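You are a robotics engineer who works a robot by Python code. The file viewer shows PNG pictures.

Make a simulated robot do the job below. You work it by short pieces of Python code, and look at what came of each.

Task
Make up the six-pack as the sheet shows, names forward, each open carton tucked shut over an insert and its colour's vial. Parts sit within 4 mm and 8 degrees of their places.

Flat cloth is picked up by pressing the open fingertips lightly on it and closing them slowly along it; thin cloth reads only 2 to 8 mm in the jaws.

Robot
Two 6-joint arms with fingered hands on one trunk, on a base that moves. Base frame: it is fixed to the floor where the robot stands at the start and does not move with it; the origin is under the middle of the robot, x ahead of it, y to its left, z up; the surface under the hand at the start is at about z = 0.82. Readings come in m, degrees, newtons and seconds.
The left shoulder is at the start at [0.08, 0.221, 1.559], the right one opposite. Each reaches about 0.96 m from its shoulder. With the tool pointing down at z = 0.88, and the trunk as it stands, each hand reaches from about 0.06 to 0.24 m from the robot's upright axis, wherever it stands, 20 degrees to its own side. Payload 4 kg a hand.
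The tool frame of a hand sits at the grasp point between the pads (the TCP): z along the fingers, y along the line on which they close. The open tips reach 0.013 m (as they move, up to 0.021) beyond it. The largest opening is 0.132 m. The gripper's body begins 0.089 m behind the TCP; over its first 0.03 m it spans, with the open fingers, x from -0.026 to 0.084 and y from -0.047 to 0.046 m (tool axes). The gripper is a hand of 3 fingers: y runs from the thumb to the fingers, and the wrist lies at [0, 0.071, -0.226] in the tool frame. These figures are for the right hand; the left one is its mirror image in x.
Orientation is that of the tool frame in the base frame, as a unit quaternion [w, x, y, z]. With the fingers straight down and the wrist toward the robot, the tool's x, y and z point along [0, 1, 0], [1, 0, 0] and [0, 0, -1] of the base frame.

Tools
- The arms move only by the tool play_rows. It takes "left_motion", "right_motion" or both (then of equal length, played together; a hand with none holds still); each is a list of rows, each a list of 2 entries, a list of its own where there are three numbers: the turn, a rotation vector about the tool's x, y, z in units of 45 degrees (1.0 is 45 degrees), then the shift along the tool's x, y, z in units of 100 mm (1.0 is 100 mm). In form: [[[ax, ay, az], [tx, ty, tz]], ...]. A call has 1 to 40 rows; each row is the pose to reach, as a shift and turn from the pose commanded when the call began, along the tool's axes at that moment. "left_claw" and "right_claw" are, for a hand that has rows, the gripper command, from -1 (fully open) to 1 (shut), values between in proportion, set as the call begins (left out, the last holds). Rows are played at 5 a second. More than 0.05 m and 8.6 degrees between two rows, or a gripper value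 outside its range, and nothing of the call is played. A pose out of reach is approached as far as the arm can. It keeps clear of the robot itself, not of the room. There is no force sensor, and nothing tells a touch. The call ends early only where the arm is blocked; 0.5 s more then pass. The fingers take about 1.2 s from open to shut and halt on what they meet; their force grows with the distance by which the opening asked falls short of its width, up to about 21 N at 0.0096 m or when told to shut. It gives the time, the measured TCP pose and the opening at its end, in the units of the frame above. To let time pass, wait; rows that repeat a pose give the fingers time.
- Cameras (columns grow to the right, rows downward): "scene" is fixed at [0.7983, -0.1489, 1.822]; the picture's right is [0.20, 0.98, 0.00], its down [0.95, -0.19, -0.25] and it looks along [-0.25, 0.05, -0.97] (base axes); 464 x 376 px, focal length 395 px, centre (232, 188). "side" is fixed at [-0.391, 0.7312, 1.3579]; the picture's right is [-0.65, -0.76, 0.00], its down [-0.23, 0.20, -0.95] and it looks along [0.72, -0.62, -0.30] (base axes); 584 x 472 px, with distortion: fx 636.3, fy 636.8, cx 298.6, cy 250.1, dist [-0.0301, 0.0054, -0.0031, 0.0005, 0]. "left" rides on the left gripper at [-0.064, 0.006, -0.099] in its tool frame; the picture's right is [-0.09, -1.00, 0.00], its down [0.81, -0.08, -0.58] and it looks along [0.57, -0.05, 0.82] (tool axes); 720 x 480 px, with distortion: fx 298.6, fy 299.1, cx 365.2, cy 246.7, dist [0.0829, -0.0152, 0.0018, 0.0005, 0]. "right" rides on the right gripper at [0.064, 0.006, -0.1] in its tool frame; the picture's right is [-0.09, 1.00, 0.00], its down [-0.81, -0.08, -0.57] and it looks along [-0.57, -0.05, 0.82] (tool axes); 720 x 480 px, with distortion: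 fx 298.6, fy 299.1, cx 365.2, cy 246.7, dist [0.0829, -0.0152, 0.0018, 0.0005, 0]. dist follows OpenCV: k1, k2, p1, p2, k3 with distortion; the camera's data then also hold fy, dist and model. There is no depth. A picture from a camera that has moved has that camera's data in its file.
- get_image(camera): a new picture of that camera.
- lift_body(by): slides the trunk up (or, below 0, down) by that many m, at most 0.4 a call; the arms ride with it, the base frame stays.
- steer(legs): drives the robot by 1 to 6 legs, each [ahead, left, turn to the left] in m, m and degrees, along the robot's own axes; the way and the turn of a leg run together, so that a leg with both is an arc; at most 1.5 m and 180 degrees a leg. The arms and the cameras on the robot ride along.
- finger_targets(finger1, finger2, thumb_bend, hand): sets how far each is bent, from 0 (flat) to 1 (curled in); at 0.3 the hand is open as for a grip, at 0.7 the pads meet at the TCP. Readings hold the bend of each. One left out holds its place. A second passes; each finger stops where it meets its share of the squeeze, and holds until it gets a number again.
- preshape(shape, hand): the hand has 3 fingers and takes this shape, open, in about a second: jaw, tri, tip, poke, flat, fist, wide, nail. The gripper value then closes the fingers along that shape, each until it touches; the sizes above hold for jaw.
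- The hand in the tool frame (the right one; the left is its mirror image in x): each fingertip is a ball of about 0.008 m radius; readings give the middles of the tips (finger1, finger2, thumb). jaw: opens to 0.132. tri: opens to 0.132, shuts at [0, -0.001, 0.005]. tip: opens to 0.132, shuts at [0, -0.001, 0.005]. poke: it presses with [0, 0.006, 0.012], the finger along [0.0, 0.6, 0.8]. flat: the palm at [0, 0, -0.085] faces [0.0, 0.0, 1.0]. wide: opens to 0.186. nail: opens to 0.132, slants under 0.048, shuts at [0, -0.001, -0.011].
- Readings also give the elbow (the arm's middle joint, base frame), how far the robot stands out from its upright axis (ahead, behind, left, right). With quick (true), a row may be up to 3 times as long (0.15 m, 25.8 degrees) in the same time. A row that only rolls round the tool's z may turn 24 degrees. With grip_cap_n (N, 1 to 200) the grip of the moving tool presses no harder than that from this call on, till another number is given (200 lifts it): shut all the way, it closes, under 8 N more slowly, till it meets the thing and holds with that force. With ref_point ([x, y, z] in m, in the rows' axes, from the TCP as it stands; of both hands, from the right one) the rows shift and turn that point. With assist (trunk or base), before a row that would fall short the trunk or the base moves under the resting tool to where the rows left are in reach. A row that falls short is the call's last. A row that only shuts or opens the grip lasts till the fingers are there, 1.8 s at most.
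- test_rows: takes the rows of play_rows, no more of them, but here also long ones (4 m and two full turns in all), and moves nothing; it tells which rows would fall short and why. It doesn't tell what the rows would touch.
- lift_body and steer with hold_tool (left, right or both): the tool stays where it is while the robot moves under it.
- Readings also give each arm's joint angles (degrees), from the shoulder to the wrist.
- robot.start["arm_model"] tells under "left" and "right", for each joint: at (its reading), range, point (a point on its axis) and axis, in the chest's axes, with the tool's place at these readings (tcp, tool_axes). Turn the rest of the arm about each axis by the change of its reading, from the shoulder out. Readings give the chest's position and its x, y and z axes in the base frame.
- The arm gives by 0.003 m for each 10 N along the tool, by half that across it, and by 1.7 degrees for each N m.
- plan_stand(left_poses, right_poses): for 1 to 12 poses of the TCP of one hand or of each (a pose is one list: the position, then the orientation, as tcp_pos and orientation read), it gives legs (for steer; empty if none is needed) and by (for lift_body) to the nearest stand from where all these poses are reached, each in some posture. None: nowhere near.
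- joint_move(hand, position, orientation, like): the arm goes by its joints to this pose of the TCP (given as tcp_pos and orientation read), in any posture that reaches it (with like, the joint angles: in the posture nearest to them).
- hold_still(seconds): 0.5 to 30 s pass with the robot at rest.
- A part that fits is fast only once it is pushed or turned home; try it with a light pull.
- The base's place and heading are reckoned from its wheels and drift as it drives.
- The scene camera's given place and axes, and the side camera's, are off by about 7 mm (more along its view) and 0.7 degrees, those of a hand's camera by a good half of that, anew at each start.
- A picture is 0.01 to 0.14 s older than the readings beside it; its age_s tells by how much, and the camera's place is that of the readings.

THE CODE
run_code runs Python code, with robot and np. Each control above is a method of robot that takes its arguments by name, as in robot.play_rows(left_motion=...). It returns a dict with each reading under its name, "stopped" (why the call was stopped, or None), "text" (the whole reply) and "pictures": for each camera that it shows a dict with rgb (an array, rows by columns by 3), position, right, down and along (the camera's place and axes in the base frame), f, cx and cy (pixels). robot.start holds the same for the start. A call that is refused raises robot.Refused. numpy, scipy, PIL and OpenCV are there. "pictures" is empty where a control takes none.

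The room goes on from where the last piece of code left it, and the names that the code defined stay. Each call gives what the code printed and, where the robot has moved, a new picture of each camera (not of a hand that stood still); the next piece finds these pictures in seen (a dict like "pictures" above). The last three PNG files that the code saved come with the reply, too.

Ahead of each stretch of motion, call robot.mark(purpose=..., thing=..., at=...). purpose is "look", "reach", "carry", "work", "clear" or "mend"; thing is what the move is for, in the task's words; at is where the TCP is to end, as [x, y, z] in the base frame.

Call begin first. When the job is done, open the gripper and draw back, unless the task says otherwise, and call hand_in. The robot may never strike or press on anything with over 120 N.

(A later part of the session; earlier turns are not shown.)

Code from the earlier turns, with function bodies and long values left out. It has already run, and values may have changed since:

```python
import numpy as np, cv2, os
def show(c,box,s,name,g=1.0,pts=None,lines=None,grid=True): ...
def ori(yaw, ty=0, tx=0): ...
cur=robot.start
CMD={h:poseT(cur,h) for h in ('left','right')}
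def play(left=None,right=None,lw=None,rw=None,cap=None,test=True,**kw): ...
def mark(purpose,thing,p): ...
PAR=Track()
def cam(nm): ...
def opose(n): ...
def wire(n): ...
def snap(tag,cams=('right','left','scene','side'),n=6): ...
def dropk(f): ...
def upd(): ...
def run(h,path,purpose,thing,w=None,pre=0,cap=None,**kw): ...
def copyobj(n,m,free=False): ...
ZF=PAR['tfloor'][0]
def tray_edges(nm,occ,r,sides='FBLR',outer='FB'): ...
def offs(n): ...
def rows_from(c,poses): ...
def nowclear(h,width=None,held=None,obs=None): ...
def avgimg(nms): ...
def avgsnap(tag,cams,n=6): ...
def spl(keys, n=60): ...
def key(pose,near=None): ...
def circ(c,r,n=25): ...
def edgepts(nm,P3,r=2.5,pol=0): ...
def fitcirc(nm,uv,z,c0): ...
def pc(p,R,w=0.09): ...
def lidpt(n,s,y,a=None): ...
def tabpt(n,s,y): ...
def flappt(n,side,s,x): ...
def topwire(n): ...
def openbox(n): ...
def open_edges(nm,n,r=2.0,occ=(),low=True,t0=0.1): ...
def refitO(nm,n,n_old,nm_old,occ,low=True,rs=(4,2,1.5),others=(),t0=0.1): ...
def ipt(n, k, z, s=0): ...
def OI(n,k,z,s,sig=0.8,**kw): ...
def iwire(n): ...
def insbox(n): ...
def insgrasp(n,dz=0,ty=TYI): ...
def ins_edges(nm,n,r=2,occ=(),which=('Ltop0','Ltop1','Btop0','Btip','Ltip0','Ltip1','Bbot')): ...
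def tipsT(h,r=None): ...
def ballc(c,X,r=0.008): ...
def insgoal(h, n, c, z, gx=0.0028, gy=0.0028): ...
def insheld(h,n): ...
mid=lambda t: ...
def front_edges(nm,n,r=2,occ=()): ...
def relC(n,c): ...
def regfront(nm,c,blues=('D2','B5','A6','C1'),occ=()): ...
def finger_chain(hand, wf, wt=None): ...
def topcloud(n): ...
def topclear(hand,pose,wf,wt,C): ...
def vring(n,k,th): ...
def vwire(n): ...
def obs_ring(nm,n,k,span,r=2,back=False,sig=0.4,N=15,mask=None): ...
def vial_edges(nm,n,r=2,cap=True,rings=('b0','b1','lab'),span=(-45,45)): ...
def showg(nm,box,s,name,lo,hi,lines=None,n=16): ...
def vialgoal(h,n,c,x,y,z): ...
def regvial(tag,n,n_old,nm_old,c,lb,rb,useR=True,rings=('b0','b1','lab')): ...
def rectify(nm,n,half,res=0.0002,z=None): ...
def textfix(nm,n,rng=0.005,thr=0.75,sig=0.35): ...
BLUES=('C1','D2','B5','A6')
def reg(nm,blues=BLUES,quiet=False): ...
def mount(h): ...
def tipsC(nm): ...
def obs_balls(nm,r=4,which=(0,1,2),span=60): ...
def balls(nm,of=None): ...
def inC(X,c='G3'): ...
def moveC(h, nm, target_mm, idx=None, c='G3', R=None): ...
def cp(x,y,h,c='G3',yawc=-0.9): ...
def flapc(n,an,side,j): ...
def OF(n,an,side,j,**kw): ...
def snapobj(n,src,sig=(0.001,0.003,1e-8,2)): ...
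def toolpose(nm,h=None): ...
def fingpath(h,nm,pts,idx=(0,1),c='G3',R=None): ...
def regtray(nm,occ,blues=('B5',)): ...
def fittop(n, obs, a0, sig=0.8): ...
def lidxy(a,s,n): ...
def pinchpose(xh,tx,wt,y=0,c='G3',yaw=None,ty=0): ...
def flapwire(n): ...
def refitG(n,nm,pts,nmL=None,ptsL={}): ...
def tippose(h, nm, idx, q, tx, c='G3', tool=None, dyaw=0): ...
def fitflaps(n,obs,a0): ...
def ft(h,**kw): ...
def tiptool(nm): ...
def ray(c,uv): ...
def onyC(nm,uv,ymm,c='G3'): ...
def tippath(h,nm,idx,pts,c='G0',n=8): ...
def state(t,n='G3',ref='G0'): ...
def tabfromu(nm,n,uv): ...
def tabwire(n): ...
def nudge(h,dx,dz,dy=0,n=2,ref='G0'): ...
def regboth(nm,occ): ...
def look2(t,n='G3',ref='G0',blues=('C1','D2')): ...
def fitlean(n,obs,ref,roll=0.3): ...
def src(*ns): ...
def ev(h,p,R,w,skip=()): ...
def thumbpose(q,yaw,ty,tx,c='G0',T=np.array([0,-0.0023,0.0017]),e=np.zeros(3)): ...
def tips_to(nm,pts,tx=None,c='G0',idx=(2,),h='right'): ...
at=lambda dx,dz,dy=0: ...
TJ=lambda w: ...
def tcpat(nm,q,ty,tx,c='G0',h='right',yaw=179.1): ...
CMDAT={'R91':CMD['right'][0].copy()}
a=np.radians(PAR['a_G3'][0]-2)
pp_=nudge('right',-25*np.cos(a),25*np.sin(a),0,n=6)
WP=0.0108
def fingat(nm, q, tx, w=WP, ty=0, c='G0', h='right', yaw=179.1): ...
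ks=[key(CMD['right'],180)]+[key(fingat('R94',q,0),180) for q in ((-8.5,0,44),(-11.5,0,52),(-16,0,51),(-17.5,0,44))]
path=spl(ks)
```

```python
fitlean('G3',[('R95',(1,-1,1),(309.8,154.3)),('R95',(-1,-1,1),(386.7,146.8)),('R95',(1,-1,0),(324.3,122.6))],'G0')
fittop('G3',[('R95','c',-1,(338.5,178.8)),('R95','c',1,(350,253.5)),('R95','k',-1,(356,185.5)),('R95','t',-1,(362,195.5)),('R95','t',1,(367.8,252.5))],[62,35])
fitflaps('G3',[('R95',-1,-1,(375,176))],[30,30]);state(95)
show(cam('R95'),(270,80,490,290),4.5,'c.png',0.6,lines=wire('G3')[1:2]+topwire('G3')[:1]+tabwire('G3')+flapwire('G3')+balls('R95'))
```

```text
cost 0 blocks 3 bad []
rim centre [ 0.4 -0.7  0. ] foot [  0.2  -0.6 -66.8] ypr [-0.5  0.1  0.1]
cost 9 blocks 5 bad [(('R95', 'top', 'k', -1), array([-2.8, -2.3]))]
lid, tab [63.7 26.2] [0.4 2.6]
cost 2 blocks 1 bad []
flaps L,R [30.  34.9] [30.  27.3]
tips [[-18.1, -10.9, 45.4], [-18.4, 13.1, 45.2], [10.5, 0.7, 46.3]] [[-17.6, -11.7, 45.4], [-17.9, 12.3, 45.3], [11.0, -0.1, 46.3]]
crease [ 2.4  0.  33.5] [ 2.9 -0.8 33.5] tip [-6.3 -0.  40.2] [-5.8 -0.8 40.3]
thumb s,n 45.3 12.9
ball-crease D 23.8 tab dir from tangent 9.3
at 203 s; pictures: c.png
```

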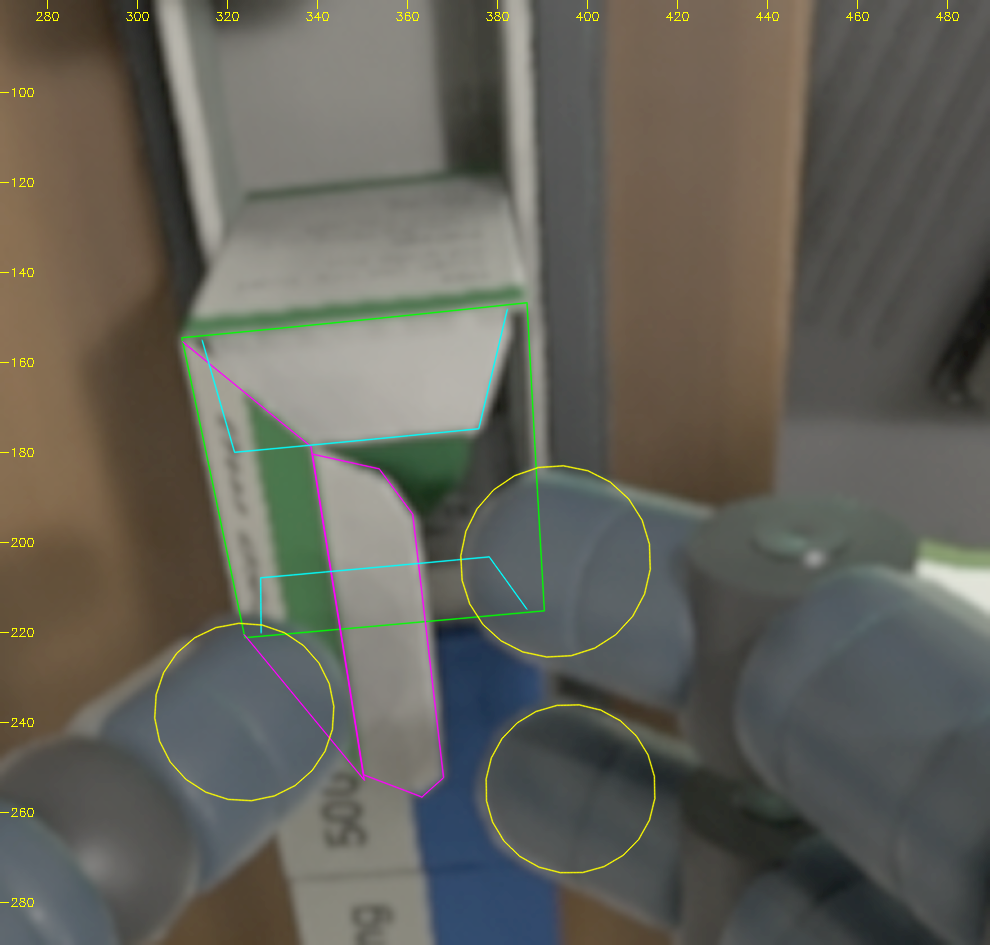

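```python
def thumbat(nm,q,tx,w=WP,ty=0,c='G0',h='right',yaw=179.1):
    p,Rc=opose(c);pt,Rt=toolpose(nm);R=ori(yaw,ty,tx)
    return (p+Rc@(np.array(q)/1000+[0,0,0.0668])-R@TJ(w)[2]-(pt-CMDAT[nm]),R)
L3=lambda a,s,n=8.4,y=-0.5:(lambda v:(v[0],y,v[1]))(lidxy(a,s,n))
g=[thumbat('R95',q,tx) for q,tx in (((12.5,-0.5,42),-2),((13,-0.5,37.5),-4),(L3(62,34.5),-6),(L3(55,34.3),-6),(L3(48,34),-6))]
mark('mend','green carton lid',g[-1][0])
play(right=g)
def lookR(t,n='G3',ref='G0'):
    nm='R%d'%t;snap(t,('right',),n=10);regboth(nm,[n]);CMDAT[nm]=CMD['right'][0].copy();print(inC(tipsC(nm),ref),cur['right_bend'],cur['right_fingertips'])
lookR(96)
show(cam('R96'),(250,90,470,300),4.5,'c.png',0.6,lines=wire('G0')[1:2])
```

```text
t 204.8 stopped None stand [  0.0668  -0.2351 -23.8      1.559 ]
  left [ 0.4501 -0.122   0.8854] err mm [-1.1 -1.1 -1.6] deg [0.47 0.05 0.02] w 0.0915 q [  -2.2  -30.8  109.   -28.1  -45.8 -143.1]
  right [ 0.3414 -0.3458  0.9323] err mm [ 1.8 -1.3 -0.6] deg [ 0.02 -0.21  0.03] w 0.0108 q [ -51.2  -16.1  108.5  -17.3  -62.4 -148.1]
cost 7 blocks 7 bad []
R96 [ 0.09 -0.46  0.06  0.03 -0.02  0.04]
[[-23.9 -12.9  33. ]
 [-24.2  11.1  33. ]
 [  4.6  -1.2  31. ]] [0.67, 0.67, 0.66] [[0.0124, 0.013, 0.0045], [-0.0122, 0.0136, 0.0053], [-0.0005, -0.0154, 0.004]]
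at 205 s; pictures: scene, right, side, c.png
```

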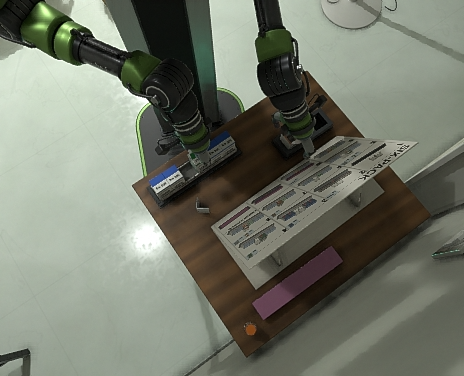

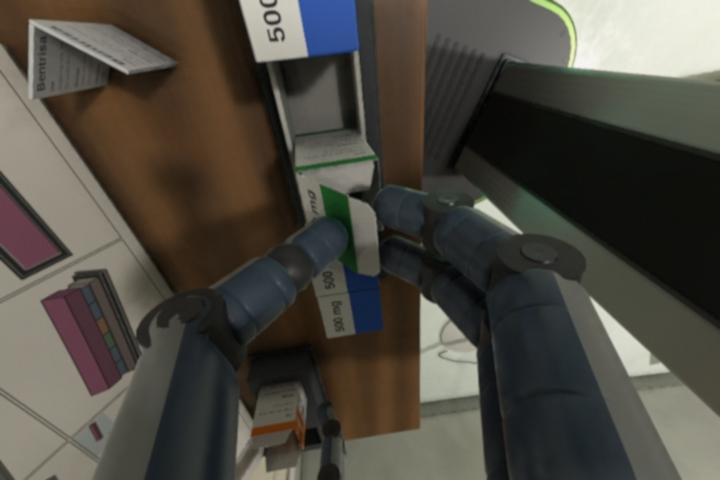

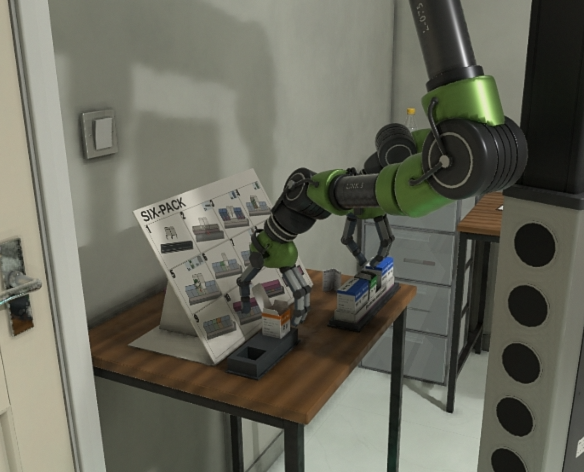

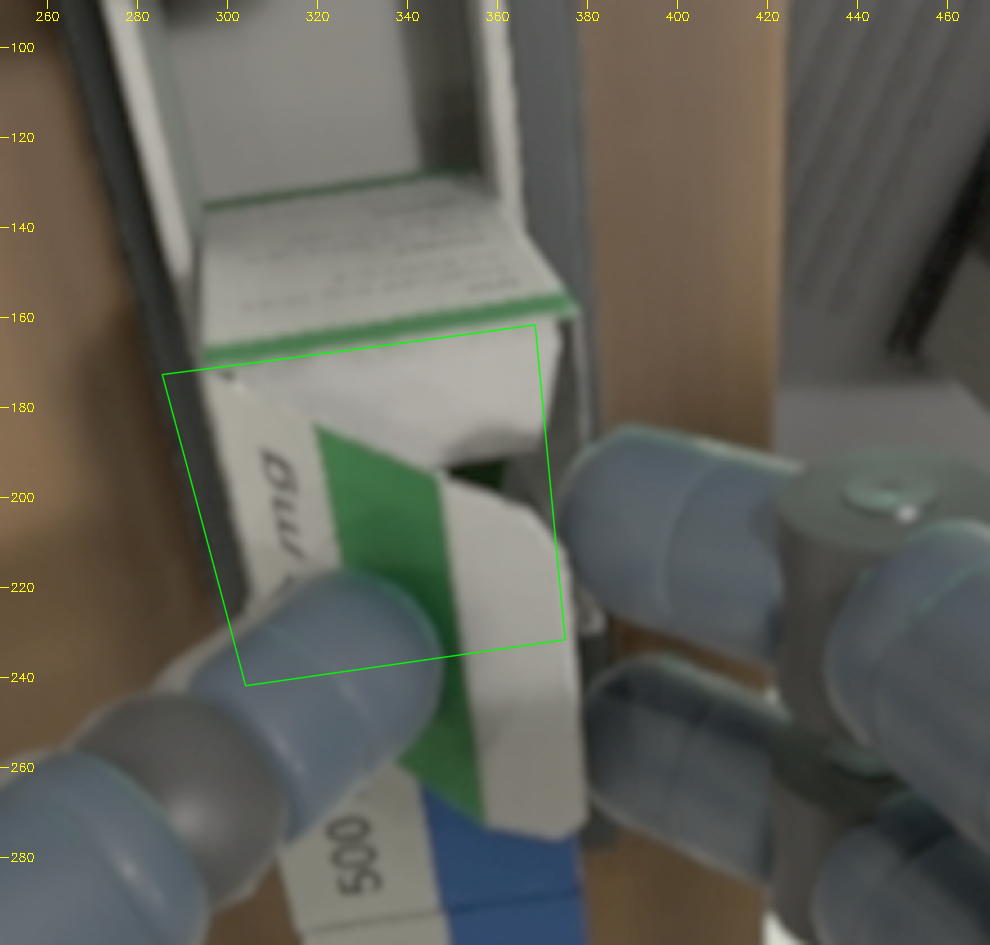

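```python
fitlean('G3',[('R96',(1,-1,1),(293.8,171.3)),('R96',(-1,-1,1),(378.3,158.3)),('R96',(1,-1,0),(295,135))],'G0')
fittop('G3',[('R96','c',-1,(346.5,194.5)),('R96','c',1,(357.5,273)),('R96','t',-1,(374.5,212)),('R96','t',1,(380,271.5))],[55,30])
fitflaps('G3',[('R96',-1,-1,(368.5,189.5))],[30,30]);state(96)
show(cam('R96'),(250,90,470,300),4.5,'c.png',0.6,lines=wire('G3')[1:2]+topwire('G3')[:1]+tabwire('G3')+flapwire('G3')+balls('R96'))
```

```text
cost 4 blocks 3 bad []
rim centre [-4.3 -0.6  0.2] foot [  0.7  -0.4 -66.4] ypr [-0.4  0.1 -4.3]
cost 9 blocks 4 bad [(('R96', 'top', 't', -1), array([-1.9, -2.6]))]
lid, tab [59.1 17.4] [0.4 2.8]
cost 1 blocks 1 bad []
flaps L,R [30.  26.5] [30.  10.4]
tips [[-17.1, -12.2, 34.3], [-17.3, 11.8, 34.2], [11.2, -0.6, 30.1]] [[-23.9, -12.9, 33.0], [-24.2, 11.1, 33.0], [4.6, -1.2, 31.0]]
crease [-0.3 -0.  32.1] [-7.  -0.6 32.2] tip [-8.5  0.  39.4] [-15.7  -0.7  38.8]
thumb s,n 29.8 8.8
ball-crease D 17.0 tab dir from tangent -22.1
at 205 s; pictures: c.png
```

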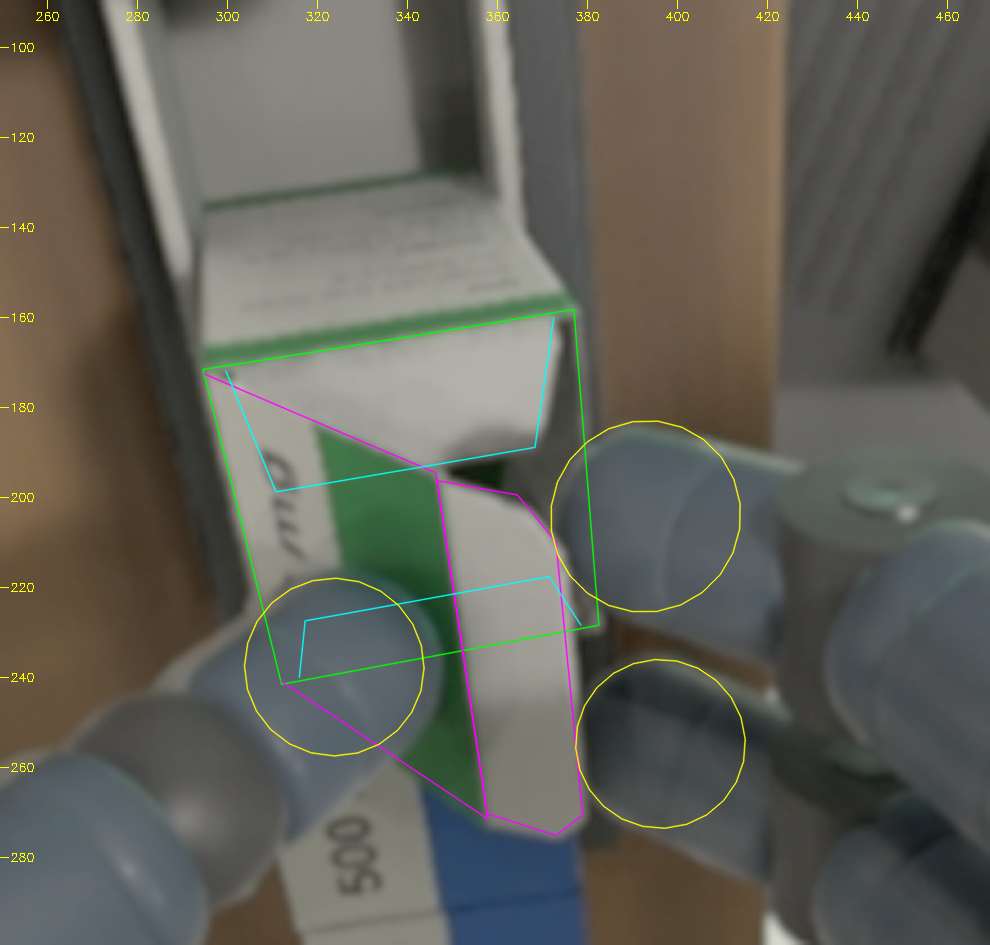

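```python
pp_=nudge('right',-1.4,-3.2,0.3,n=2)
mark('mend','green carton lid',pp_[-1][0])
play(right=pp_)
lookR(97)
show(cam('R97'),(250,90,470,300),4.5,'c.png',0.6,lines=wire('G3')[1:2]+topwire('G3')[:1])
show(cam('R97'),(220,0,470,380),2.6,'b.png',0.6,lines=wire('T')[1:2]+wire('B5')[1:2]+wire('C1')[1:2])
```

```text
t 205.6 stopped None stand [  0.0668  -0.2351 -23.8      1.559 ]
  left [ 0.4502 -0.122   0.8854] err mm [-1.  -1.1 -1.6] deg [0.47 0.05 0.02] w 0.0915 q [  -2.2  -30.8  109.   -28.1  -45.8 -143.1]
  right [ 0.3398 -0.3451  0.9292] err mm [ 1.6 -0.9 -0.5] deg [ 0.02 -0.21  0.03] w 0.0109 q [ -51.5  -16.3  108.1  -17.6  -62.1 -147.5]
cost 54 blocks 6 bad [(('R97', ('D2', 'txt', 0)), array([ -2.5, -21.6]))]
R97 [-1.91  4.5  -5.75  0.07  0.14  0.01]
[[-23.8 -12.4  36.3]
 [-24.1  11.6  36.2]
 [  4.7  -0.9  34.3]] [0.67, 0.67, 0.66] [[0.0124, 0.013, 0.0045], [-0.0122, 0.0136, 0.0053], [-0.0005, -0.0154, 0.004]]
at 206 s; pictures: scene, right, side, c.png, b.png
```

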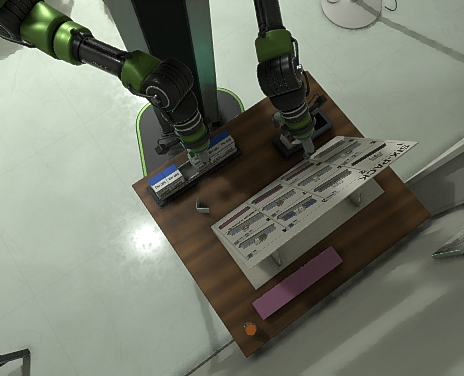

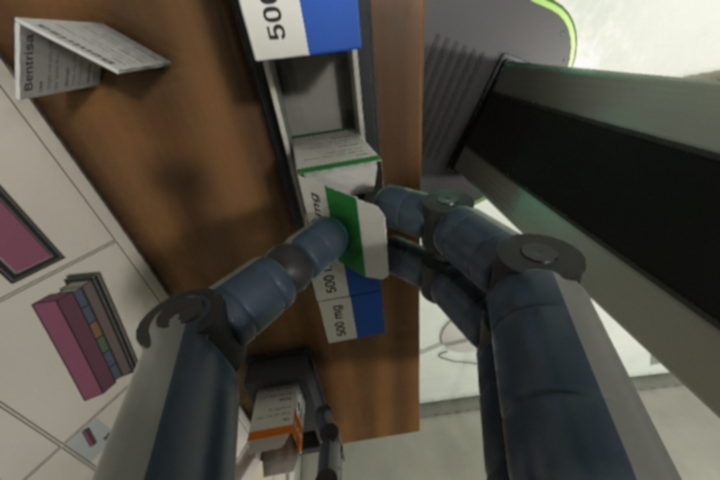

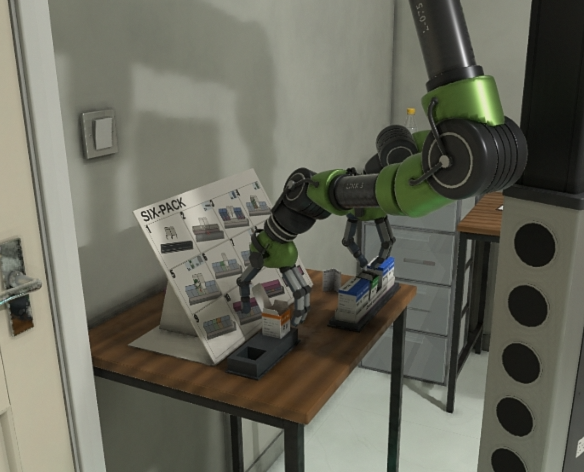

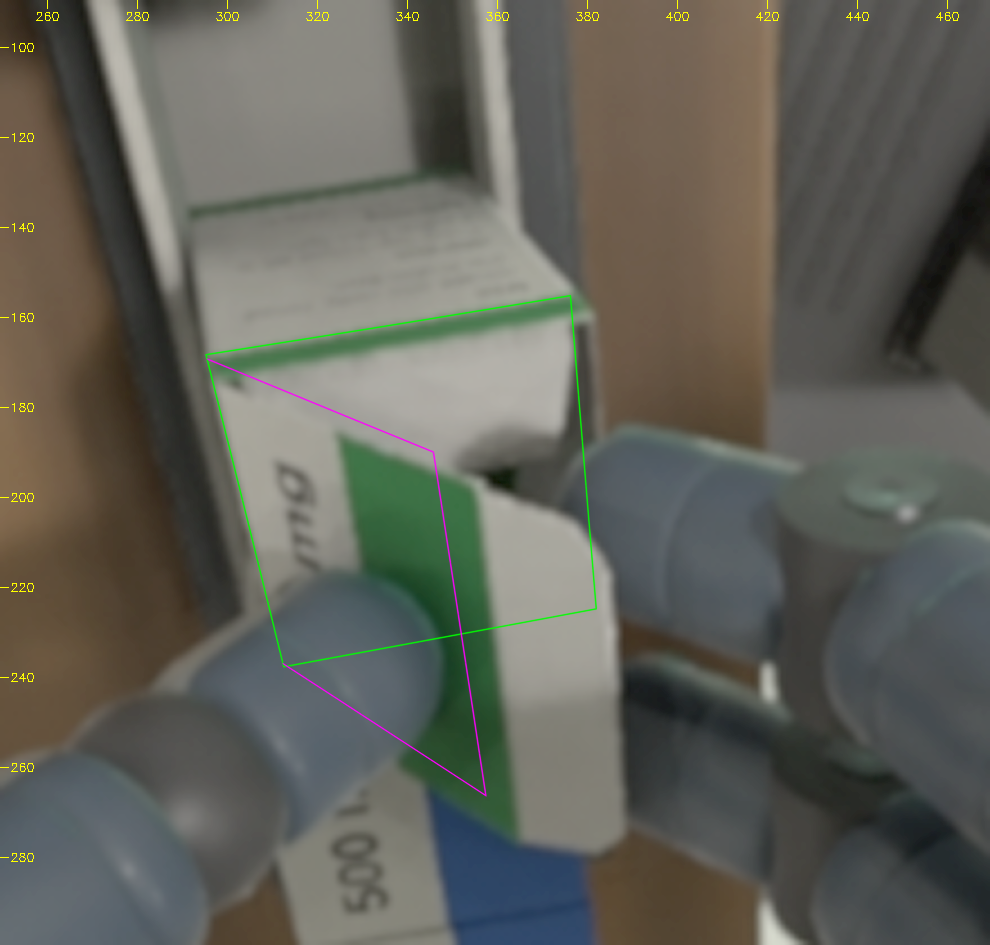

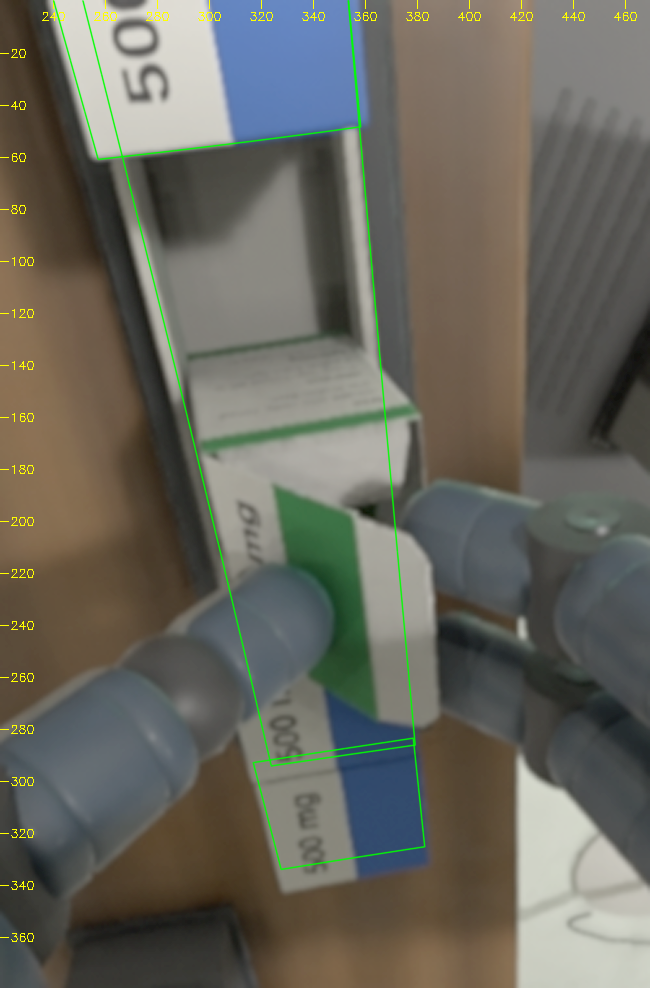

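```python
dropk(lambda k:k[0]=='R97');PAR['n_R97'][:]=PAR['n_R96']
print([x for o in BLUES for x in textfix('R97',o)]);dropk(lambda k:k[0]=='R97')
fitlean('G3',[('R97',(1,-1,1),(297,173.3)),('R97',(-1,-1,1),(381.7,159.3)),('R97',(1,-1,0),(291.8,136.3))],'G0')
fittop('G3',[('R97','c',-1,(354.5,197.7)),('R97','c',1,(364.5,276.5)),('R97','t',-1,(385.5,217)),('R97','t',1,(388.5,275))],[55,30])
fitflaps('G3',[('R97',-1,-1,(373.5,189.5))],[30,30]);state(97)
show(cam('R97'),(250,90,470,300),4.5,'c.png',0.6,lines=wire('G3')[1:2]+topwire('G3')[:1]+tabwire('G3')+flapwire('G3')+balls('R97'))
```

```text
[('C1', 0, 0.79, np.float64(-4.0), np.float64(-0.9)), ('C1', 1, 0.84, np.float64(-4.0), np.float64(-1.0)), ('D2', 0, 0.86, np.float64(-3.9), np.float64(-1.0))]
cost 1 blocks 3 bad []
rim centre [-8.8 -1.1 -0.4] foot [ -0.5  -1.1 -66.6] ypr [-0.9  0.1 -7.2]
cost 12 blocks 4 bad [(('R97', 'top', 't', -1), array([-3.2, -6.2]))]
lid, tab [59.8 18.4] [0.4 3.1]
cost 0 blocks 1 bad []
flaps L,R [30.  37.3] [30.   4.8]
tips [[-14.2, -12.0, 31.3], [-14.8, 12.0, 31.3], [13.7, -0.1, 25.7]] [[-27.0, -13.0, 28.9], [-27.3, 11.0, 28.8], [1.5, -1.4, 26.9]]
crease [ 0.2 -0.  32.3] [-12.7  -1.2  31.8] tip [-8.1  0.  39.6] [-21.8  -1.1  37.9]
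thumb s,n 24.9 8.4
ball-crease D 14.7 tab dir from tangent -38.2
at 206 s; pictures: c.png
```

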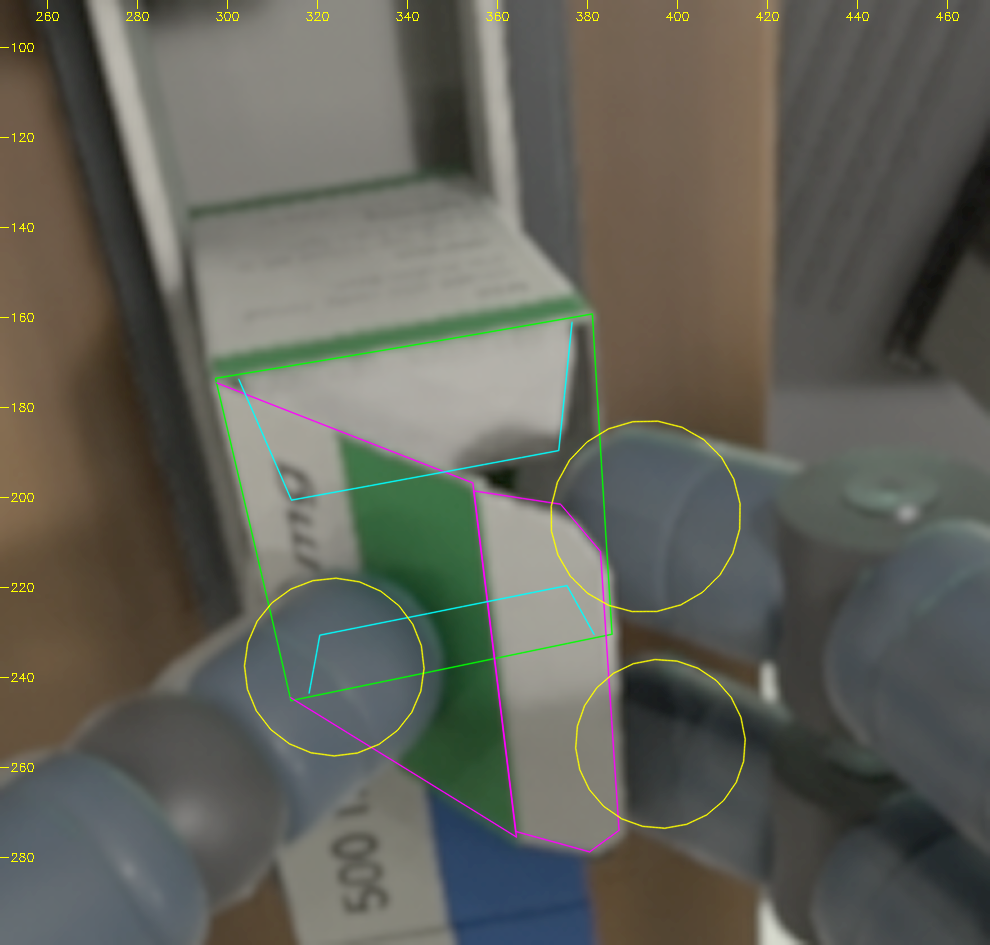

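```python
pts=[((-24,0,29.5),-4),((-20,0,28),-1),((-15.5,0,24.5),3),((-11,0,20),7),((-8.3,0,16),10),((-8,0,13.5),11),((-9,0,11.2),11),((-10.7,0,9.5),11),((-11.7,0,9),11)]
g=[fingat('R96',(q[0],-0.6,q[2]),tx) for q,tx in pts]
mark('mend','dust flaps of the green carton',g[-1][0])
play(right=g)
lookR(98)
show(cam('R98'),(280,110,500,320),4.5,'c.png',0.6,lines=wire('G0')[1:2])
show(cam('R98'),(240,0,490,380),2.6,'b.png',0.6,lines=wire('T')[1:2]+wire('B5')[1:2]+wire('C1')[1:2])
```

```text
t 207.8 stopped None stand [  0.0668  -0.2351 -23.8      1.559 ]
  left [ 0.4499 -0.1221  0.8855] err mm [-1.3 -1.1 -1.5] deg [0.47 0.05 0.02] w 0.0915 q [  -2.2  -30.8  109.   -28.1  -45.9 -143.1]
  right [ 0.3525 -0.3448  0.9125] err mm [ 2.2 -0.6 -0.4] deg [ 0.02 -0.01 -0.22] w 0.0109 q [ -57.6  -22.1  105.5  -38.6  -44.8 -127. ]
cost 15 blocks 7 bad []
R98 [-1.62  0.13  1.08  0.08  0.05  0.07]
[[-10.9 -12.2   8.7]
 [-11.2  11.8   8.5]
 [ 17.   -0.5  15. ]] [0.67, 0.67, 0.66] [[0.0124, 0.013, 0.0045], [-0.0122, 0.0136, 0.0053], [-0.0005, -0.0154, 0.004]]
at 208 s; pictures: scene, right, side, c.png, b.png
```

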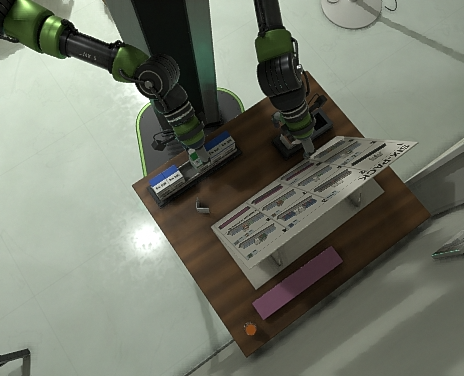

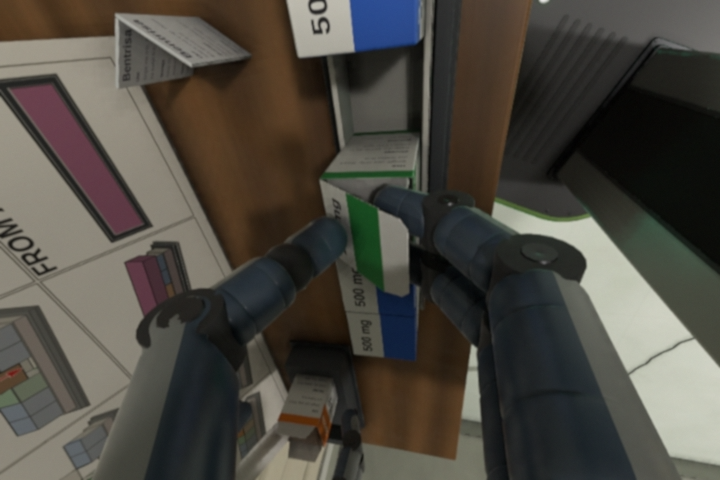

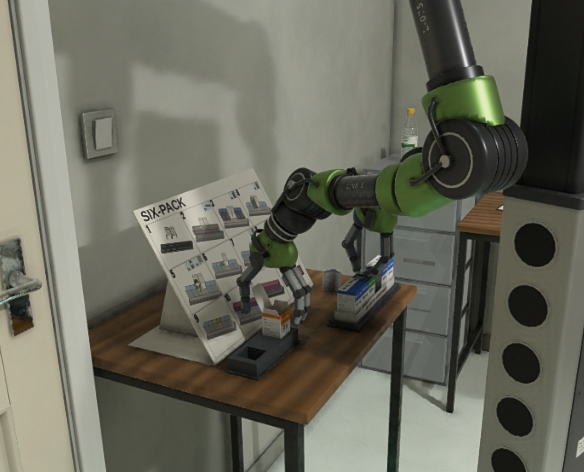

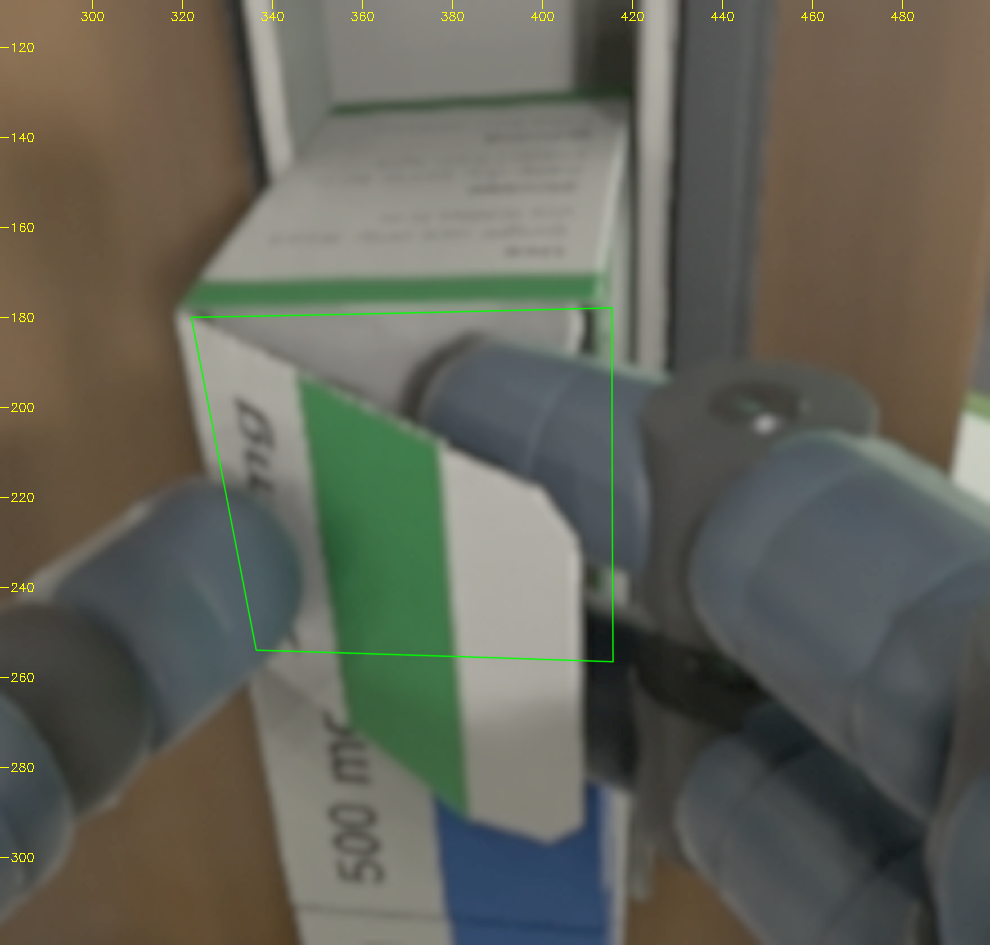

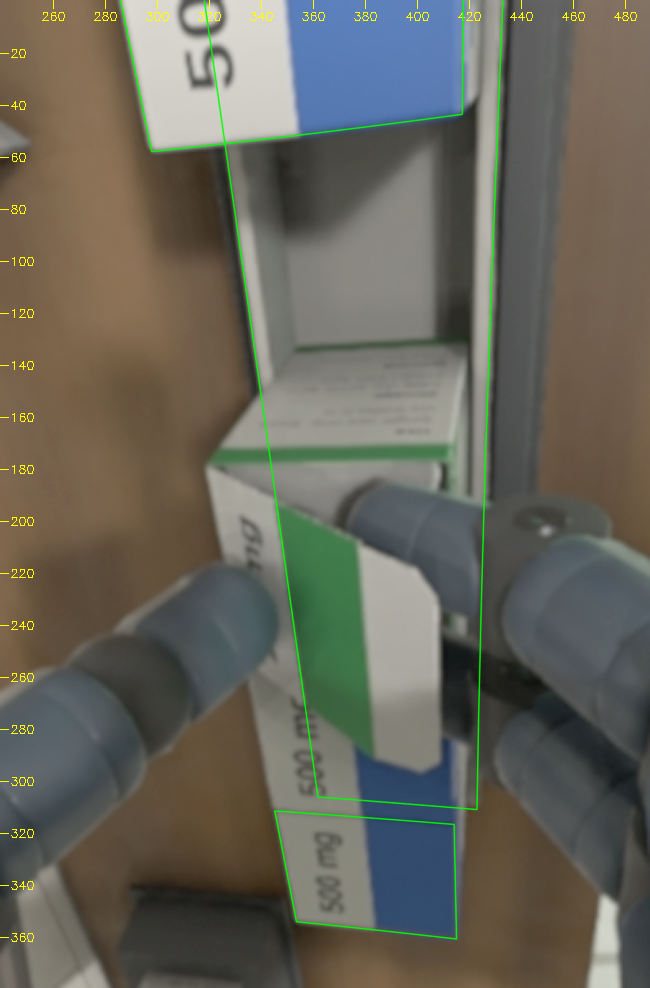

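```python
fitlean('G3',[('R98',(1,-1,1),(318.7,178.5)),('R98',(-1,-1,1),(412,176)),('R98',(1,-1,0),(353.5,133))],'G0')
fittop('G3',[('R98','c',-1,(376.5,207.5)),('R98','c',1,(383.5,291.5)),('R98','t',-1,(408.5,229)),('R98','t',1,(409.3,292.5))],[45,25]);state(98)
SEP=27.3
def geo(a,s,tx,beta=20,n=8.6,bend=44):
    th=lidxy(a,s,n);sl=np.radians(tx+2.4);fi=th+SEP*np.array([-np.cos(sl),-np.sin(sl)])
    b=np.radians(bend+tx);kn=fi+22.8*np.array([-np.sin(b),np.cos(b)])
    cr=lidxy(a,37.4,0);d=np.radians(a-beta);tip=cr+11.5*np.array([-np.cos(d),np.sin(d)])
    seg=lambda P,A,B:np.linalg.norm(P-(A+np.clip((P-A)@(B-A)/((B-A)@(B-A)),0,1)*(B-A)))
    cl=min(min(seg(P,fi,kn)-8,np.linalg.norm(P-kn)-9.5) for P in np.linspace(cr,tip,8))
    return th.round(1),fi.round(1),tip.round(1),round(cl,1)
for a,s,tx in ((43,13,11),(43,18,12),(42,24,12),(41,29,11),(39,33,8),(36,35,2),(33,35,-4),(29,34.5,-7),(26,33,-6),(25,30.5,-4),(25,28,-2)): print(a,s,tx,geo(a,s,tx))
```

```text
cost 0 blocks 3 bad []
rim centre [ 1.2 -0.7  0.1] foot [  1.1  -0.6 -66.7] ypr [-0.1  0.1  0.1]
cost 7 blocks 4 bad [(('R98', 'top', 't', -1), array([-2., -3.]))]
lid, tab [41.5 18.3] [0.4 2.4]
tips [[-12.2, -11.4, 8.6], [-12.3, 12.6, 8.4], [15.8, 0.1, 15.0]] [[-10.9, -12.2, 8.7], [-11.2, 11.8, 8.5], [17.0, -0.5, 15.0]]
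crease [-9.  -0.  24.8] [-7.8 -0.8 24.9] tip [-19.1  -0.   29.1] [-17.9  -0.9  29.2]
thumb s,n 12.3 9.1
ball-crease D 16.6 tab dir from tangent -108.9
43 13 11 (array([15.3, 15.2]), array([-11.2,   8.8]), array([-19.,  30.]), np.float64(4.1))
43 18 12 (array([11.7, 18.6]), array([-14.8,  11.8]), array([-19.,  30.]), np.float64(4.8))
42 24 12 (array([ 6.9, 22.5]), array([-19.6,  15.7]), array([-19.5,  29.3]), np.float64(3.4))
41 29 11 (array([ 2.7, 25.5]), array([-23.9,  19.2]), array([-20. ,  28.7]), np.float64(2.0))
39 33 8 (array([-1.3, 27.5]), array([-28.1,  22.5]), array([-21. ,  27.3]), np.float64(0.6))
36 35 2 (array([-4.3, 27.5]), array([-31.5,  25.4]), array([-22.4,  25.2]), np.float64(1.2))
33 35 -4 (array([-5.7, 26.3]), array([-33.,  27.]), array([-23.6,  23. ]), np.float64(2.2))
29 34.5 -7 (array([-7.1, 24.2]), array([-34.3,  26.4]), array([-25.1,  19.9]), np.float64(3.2))
26 33 -6 (array([-6.9, 22.2]), array([-34.2,  23.9]), array([-26.1,  17.6]), np.float64(2.3))
25 30.5 -4 (array([-5.1, 20.7]), array([-32.3,  21.4]), array([-26.4,  16.8]), np.float64(-0.5))
25 28 -2 (array([-2.8, 19.6]), array([-30.1,  19.4]), array([-26.4,  16.8]), np.float64(-3.5))
at 208 s; pictures: none, as the robot has not moved
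```

```python
seq=[(42,18,13,8.8),(41,24,14,8.7),(39.5,30,14,8.6),(37.5,36,13,8.6),(35,40.5,8,7.8),(31,40.5,0,7.8),(28,38.5,-6,8.4),(26,35,-8,8.6),(25,32,-7,8.6)]
for a,s,tx,n in seq: print(a,s,tx,geo(a,s,tx,n=n),geo(a+5,s-4,tx-4,n=n)[3])
def thumbat(nm,q,tx,ty=0,c='G0',h='right',yaw=179.1,T=np.array([0,-0.0143,0.004])):
    p,Rc=opose(c);pt,Rt=toolpose(nm);R=ori(yaw,ty,tx)
    return (p+Rc@(np.array(q)/1000+[0,0,0.0668])-R@T-(pt-CMDAT[nm]),R)
g=[thumbat('R98',np.array(L3(a,s,n,-0.6))+[0.6,0,0],tx) for a,s,tx,n in seq]
mark('mend','green carton lid',g[-1][0])
play(right=g)
lookR(99)
show(cam('R99'),(250,110,470,320),4.5,'c.png',0.6,lines=wire('G0')[1:2])
```

```text
42 18 13 (array([11.5, 18.6]), array([-14.9,  11.3]), array([-19.5,  29.3]), np.float64(4.6)) 5.2
41 24 14 (array([ 6.5, 22.3]), array([-19.6,  14.6]), array([-20. ,  28.7]), np.float64(3.7)) 4.9
39.5 30 14 (array([ 1.3, 25.7]), array([-24.9,  18. ]), array([-20.7,  27.6]), np.float64(2.4)) 3.3
37.5 36 13 (array([-4.4, 28.7]), array([-30.7,  21.5]), array([-21.7,  26.2]), np.float64(2.2)) 1.5
35 40.5 8 (array([-9.8, 29.6]), array([-36.6,  24.7]), array([-22.8,  24.4]), np.float64(5.8)) 2.7
31 40.5 0 (array([-11.7,  27.5]), array([-39. ,  26.4]), array([-24.4,  21.5]), np.float64(7.4)) 3.4
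28 38.5 -6 (array([-11.1,  25.5]), array([-38.3,  27.2]), array([-25.5,  19.2]), np.float64(7.2)) 3.0
26 35 -8 (array([-8.7, 23.1]), array([-35.9,  25.7]), array([-26.1,  17.6]), np.float64(4.7)) 0.6
25 32 -7 (array([-6.4, 21.3]), array([-33.6,  23.5]), array([-26.4,  16.8]), np.float64(1.9)) -2.2
t 209.9 stopped None stand [  0.0668  -0.2351 -23.8      1.559 ]
  left [ 0.4499 -0.1221  0.8855] err mm [-1.3 -1.1 -1.5] deg [0.47 0.05 0.02] w 0.0915 q [  -2.2  -30.8  109.   -28.1  -45.9 -143.1]
  right [ 0.3314 -0.3449  0.9223] err mm [ 1.7 -0.7 -1.5] deg [0.16 0.25 0.12] w 0.0109 q [ -51.8  -16.5  107.4  -17.   -62.3 -147.4]
cost 10 blocks 6 bad []
R99 [-0.8   0.3  -0.08  0.05  0.05  0.02]
[[-33.7 -11.8  23.6]
 [-34.1  12.2  23.5]
 [ -5.3  -0.1  20.9]] [0.67, 0.67, 0.66] [[0.0124, 0.013, 0.0045], [-0.0122, 0.0136, 0.0053], [-0.0005, -0.0154, 0.004]]
at 210 s; pictures: scene, right, side, c.png
```

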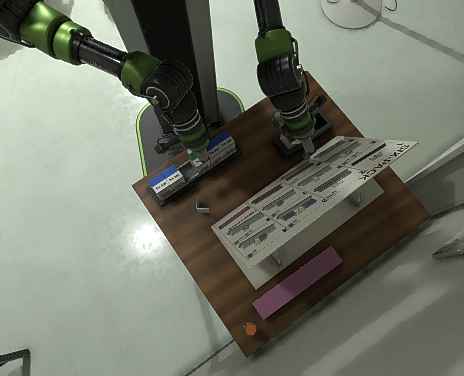

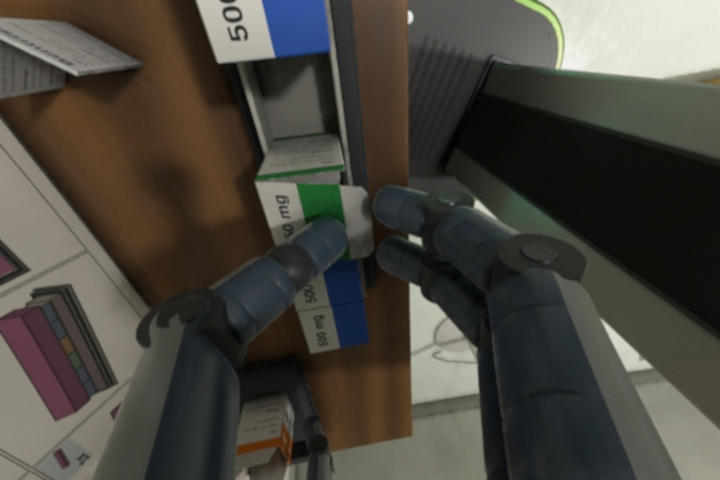

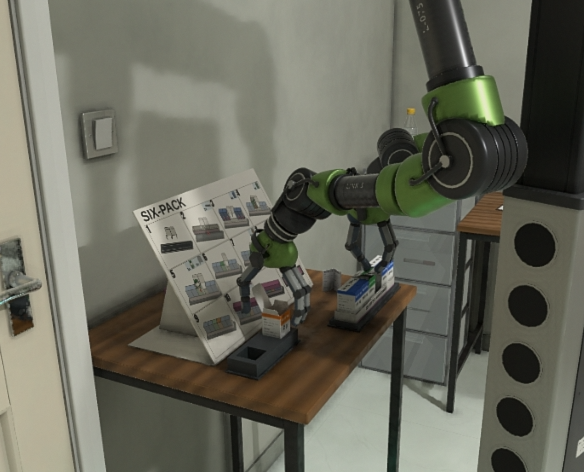

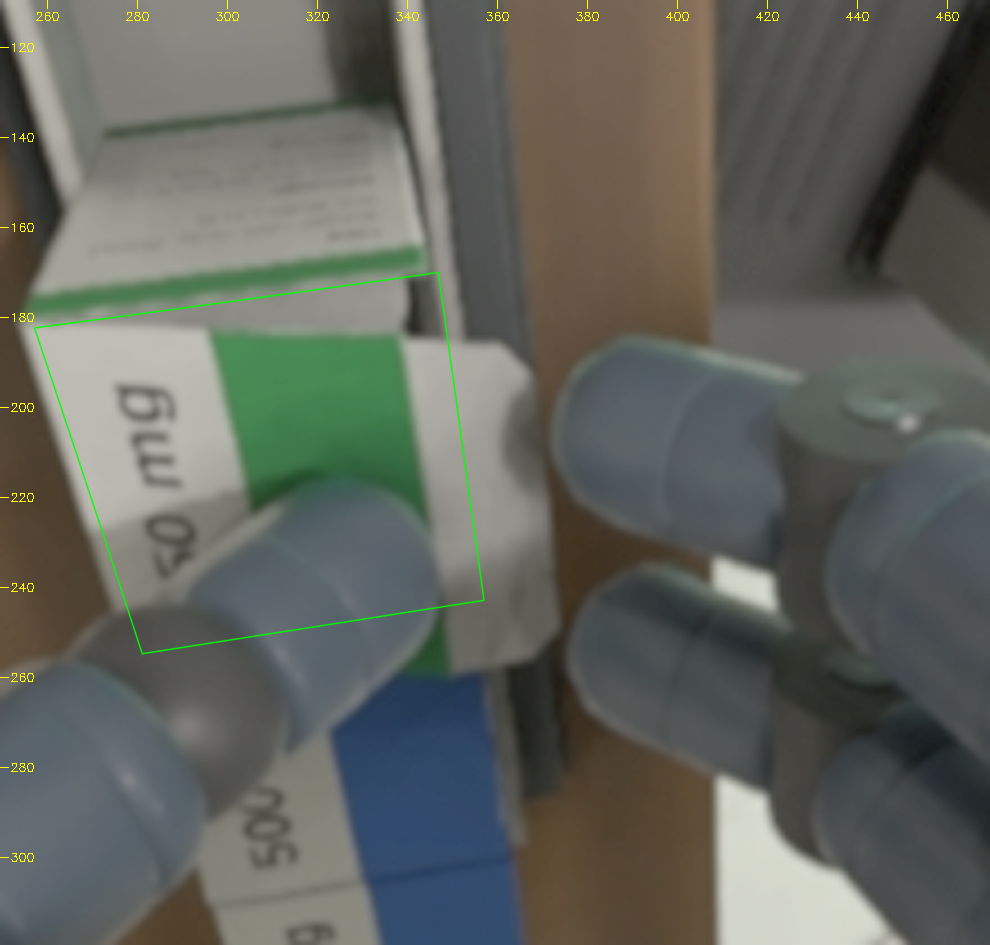

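```python
fitlean('G3',[('R99',(1,-1,1),(254.5,180.7)),('R99',(-1,-1,1),(344.3,168.7)),('R99',(1,-1,0),(272.7,138.6))],'G0')
fittop('G3',[('R99','c',-1,(338.3,184.3)),('R99','c',1,(349.7,260)),('R99','t',-1,(367.5,193)),('R99','t',1,(374,249))],[24,25]);state(99)
copyobj('G0','G3');PAR['o_G0'][2]=PAR['o_T'][2]+ZF;PAR['o_G0'][4:]=0;PAR['o_G0'][3]=-0.9
def pinch(nm,fx,fh,a,n=9.2,y=0,c='G0'):
    # finger balls at (fx,fh), thumb on the lid line at angle a
    from scipy.optimize import brentq
    s=brentq(lambda s:np.linalg.norm(lidxy(a,s,n)-[fx,fh])-SEP,5,40);th=lidxy(a,s,n);tx=np.degrees(np.arctan2(th[1]-fh,th[0]-fx))-2.4
    return fingat(nm,(fx,y,fh),tx,c=c),round(s,1),round(tx,1)
SEP=27.7
P_=[pinch('R99',fx,fh,25.5) for fx,fh in ((-32.5,21),(-31.3,18.3),(-30,15.8),(-28.3,13.7),(-26.3,12),(-24.3,10.7))];print([x[1:] for x in P_])
g=[x[0] for x in P_]
mark('mend','green carton tab',g[-1][0])
play(right=g)
lookR(100)
show(cam('R100'),(270,110,490,320),4.5,'c.png',0.6,lines=wire('G0')[1:2])
```

```text
cost 1 blocks 3 bad []
rim centre [ 0.9 -0.7 -0.1] foot [  1.1  -0.6 -66.9] ypr [-0.4  0.1 -0.1]
cost 4 blocks 4 bad []
lid, tab [23.5 18.5] [0.5 3.7]
tips [[-34.6, -11.0, 23.8], [-34.9, 13.0, 23.7], [-6.2, 0.7, 21.0]] [[-33.7, -11.8, 23.6], [-34.1, 12.2, 23.5], [-5.3, -0.1, 20.9]]
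crease [-15.3   0.   14.9] [-14.4  -0.7  14.8] tip [-26.3  -0.   15.9] [-25.4  -0.8  15.8]
thumb s,n 31.4 9.2
ball-crease D 21.4 tab dir from tangent 1.5
[(30.7, np.float64(-1.3)), (29.5, np.float64(3.2)), (28.4, np.float64(7.4)), (26.8, np.float64(10.4)), (24.8, np.float64(12.2)), (22.7, np.float64(13.1))]
t 211.5 stopped None stand [  0.0668  -0.2351 -23.8      1.559 ]
  left [ 0.4499 -0.1221  0.8855] err mm [-1.3 -1.1 -1.5] deg [0.47 0.05 0.02] w 0.0915 q [  -2.2  -30.8  109.   -28.1  -45.8 -143.1]
  right [ 0.3411 -0.3473  0.9146] err mm [ 2.7 -2.3 -1.1] deg [-0.12  0.17 -0.11] w 0.0109 q [ -60.3  -24.4  106.8  -43.2  -44.7 -121.7]
cost 28 blocks 8 bad []
R100 [-1.54 -0.28  0.2   0.04  0.06  0.09]
[[-23.7 -12.7  11. ]
 [-24.1  11.3  10.7]
 [  3.9  -0.9  18.2]] [0.67, 0.67, 0.66] [[0.0124, 0.013, 0.0045], [-0.0122, 0.0136, 0.0053], [-0.0005, -0.0154, 0.004]]
at 212 s; pictures: scene, right, side, c.png
```

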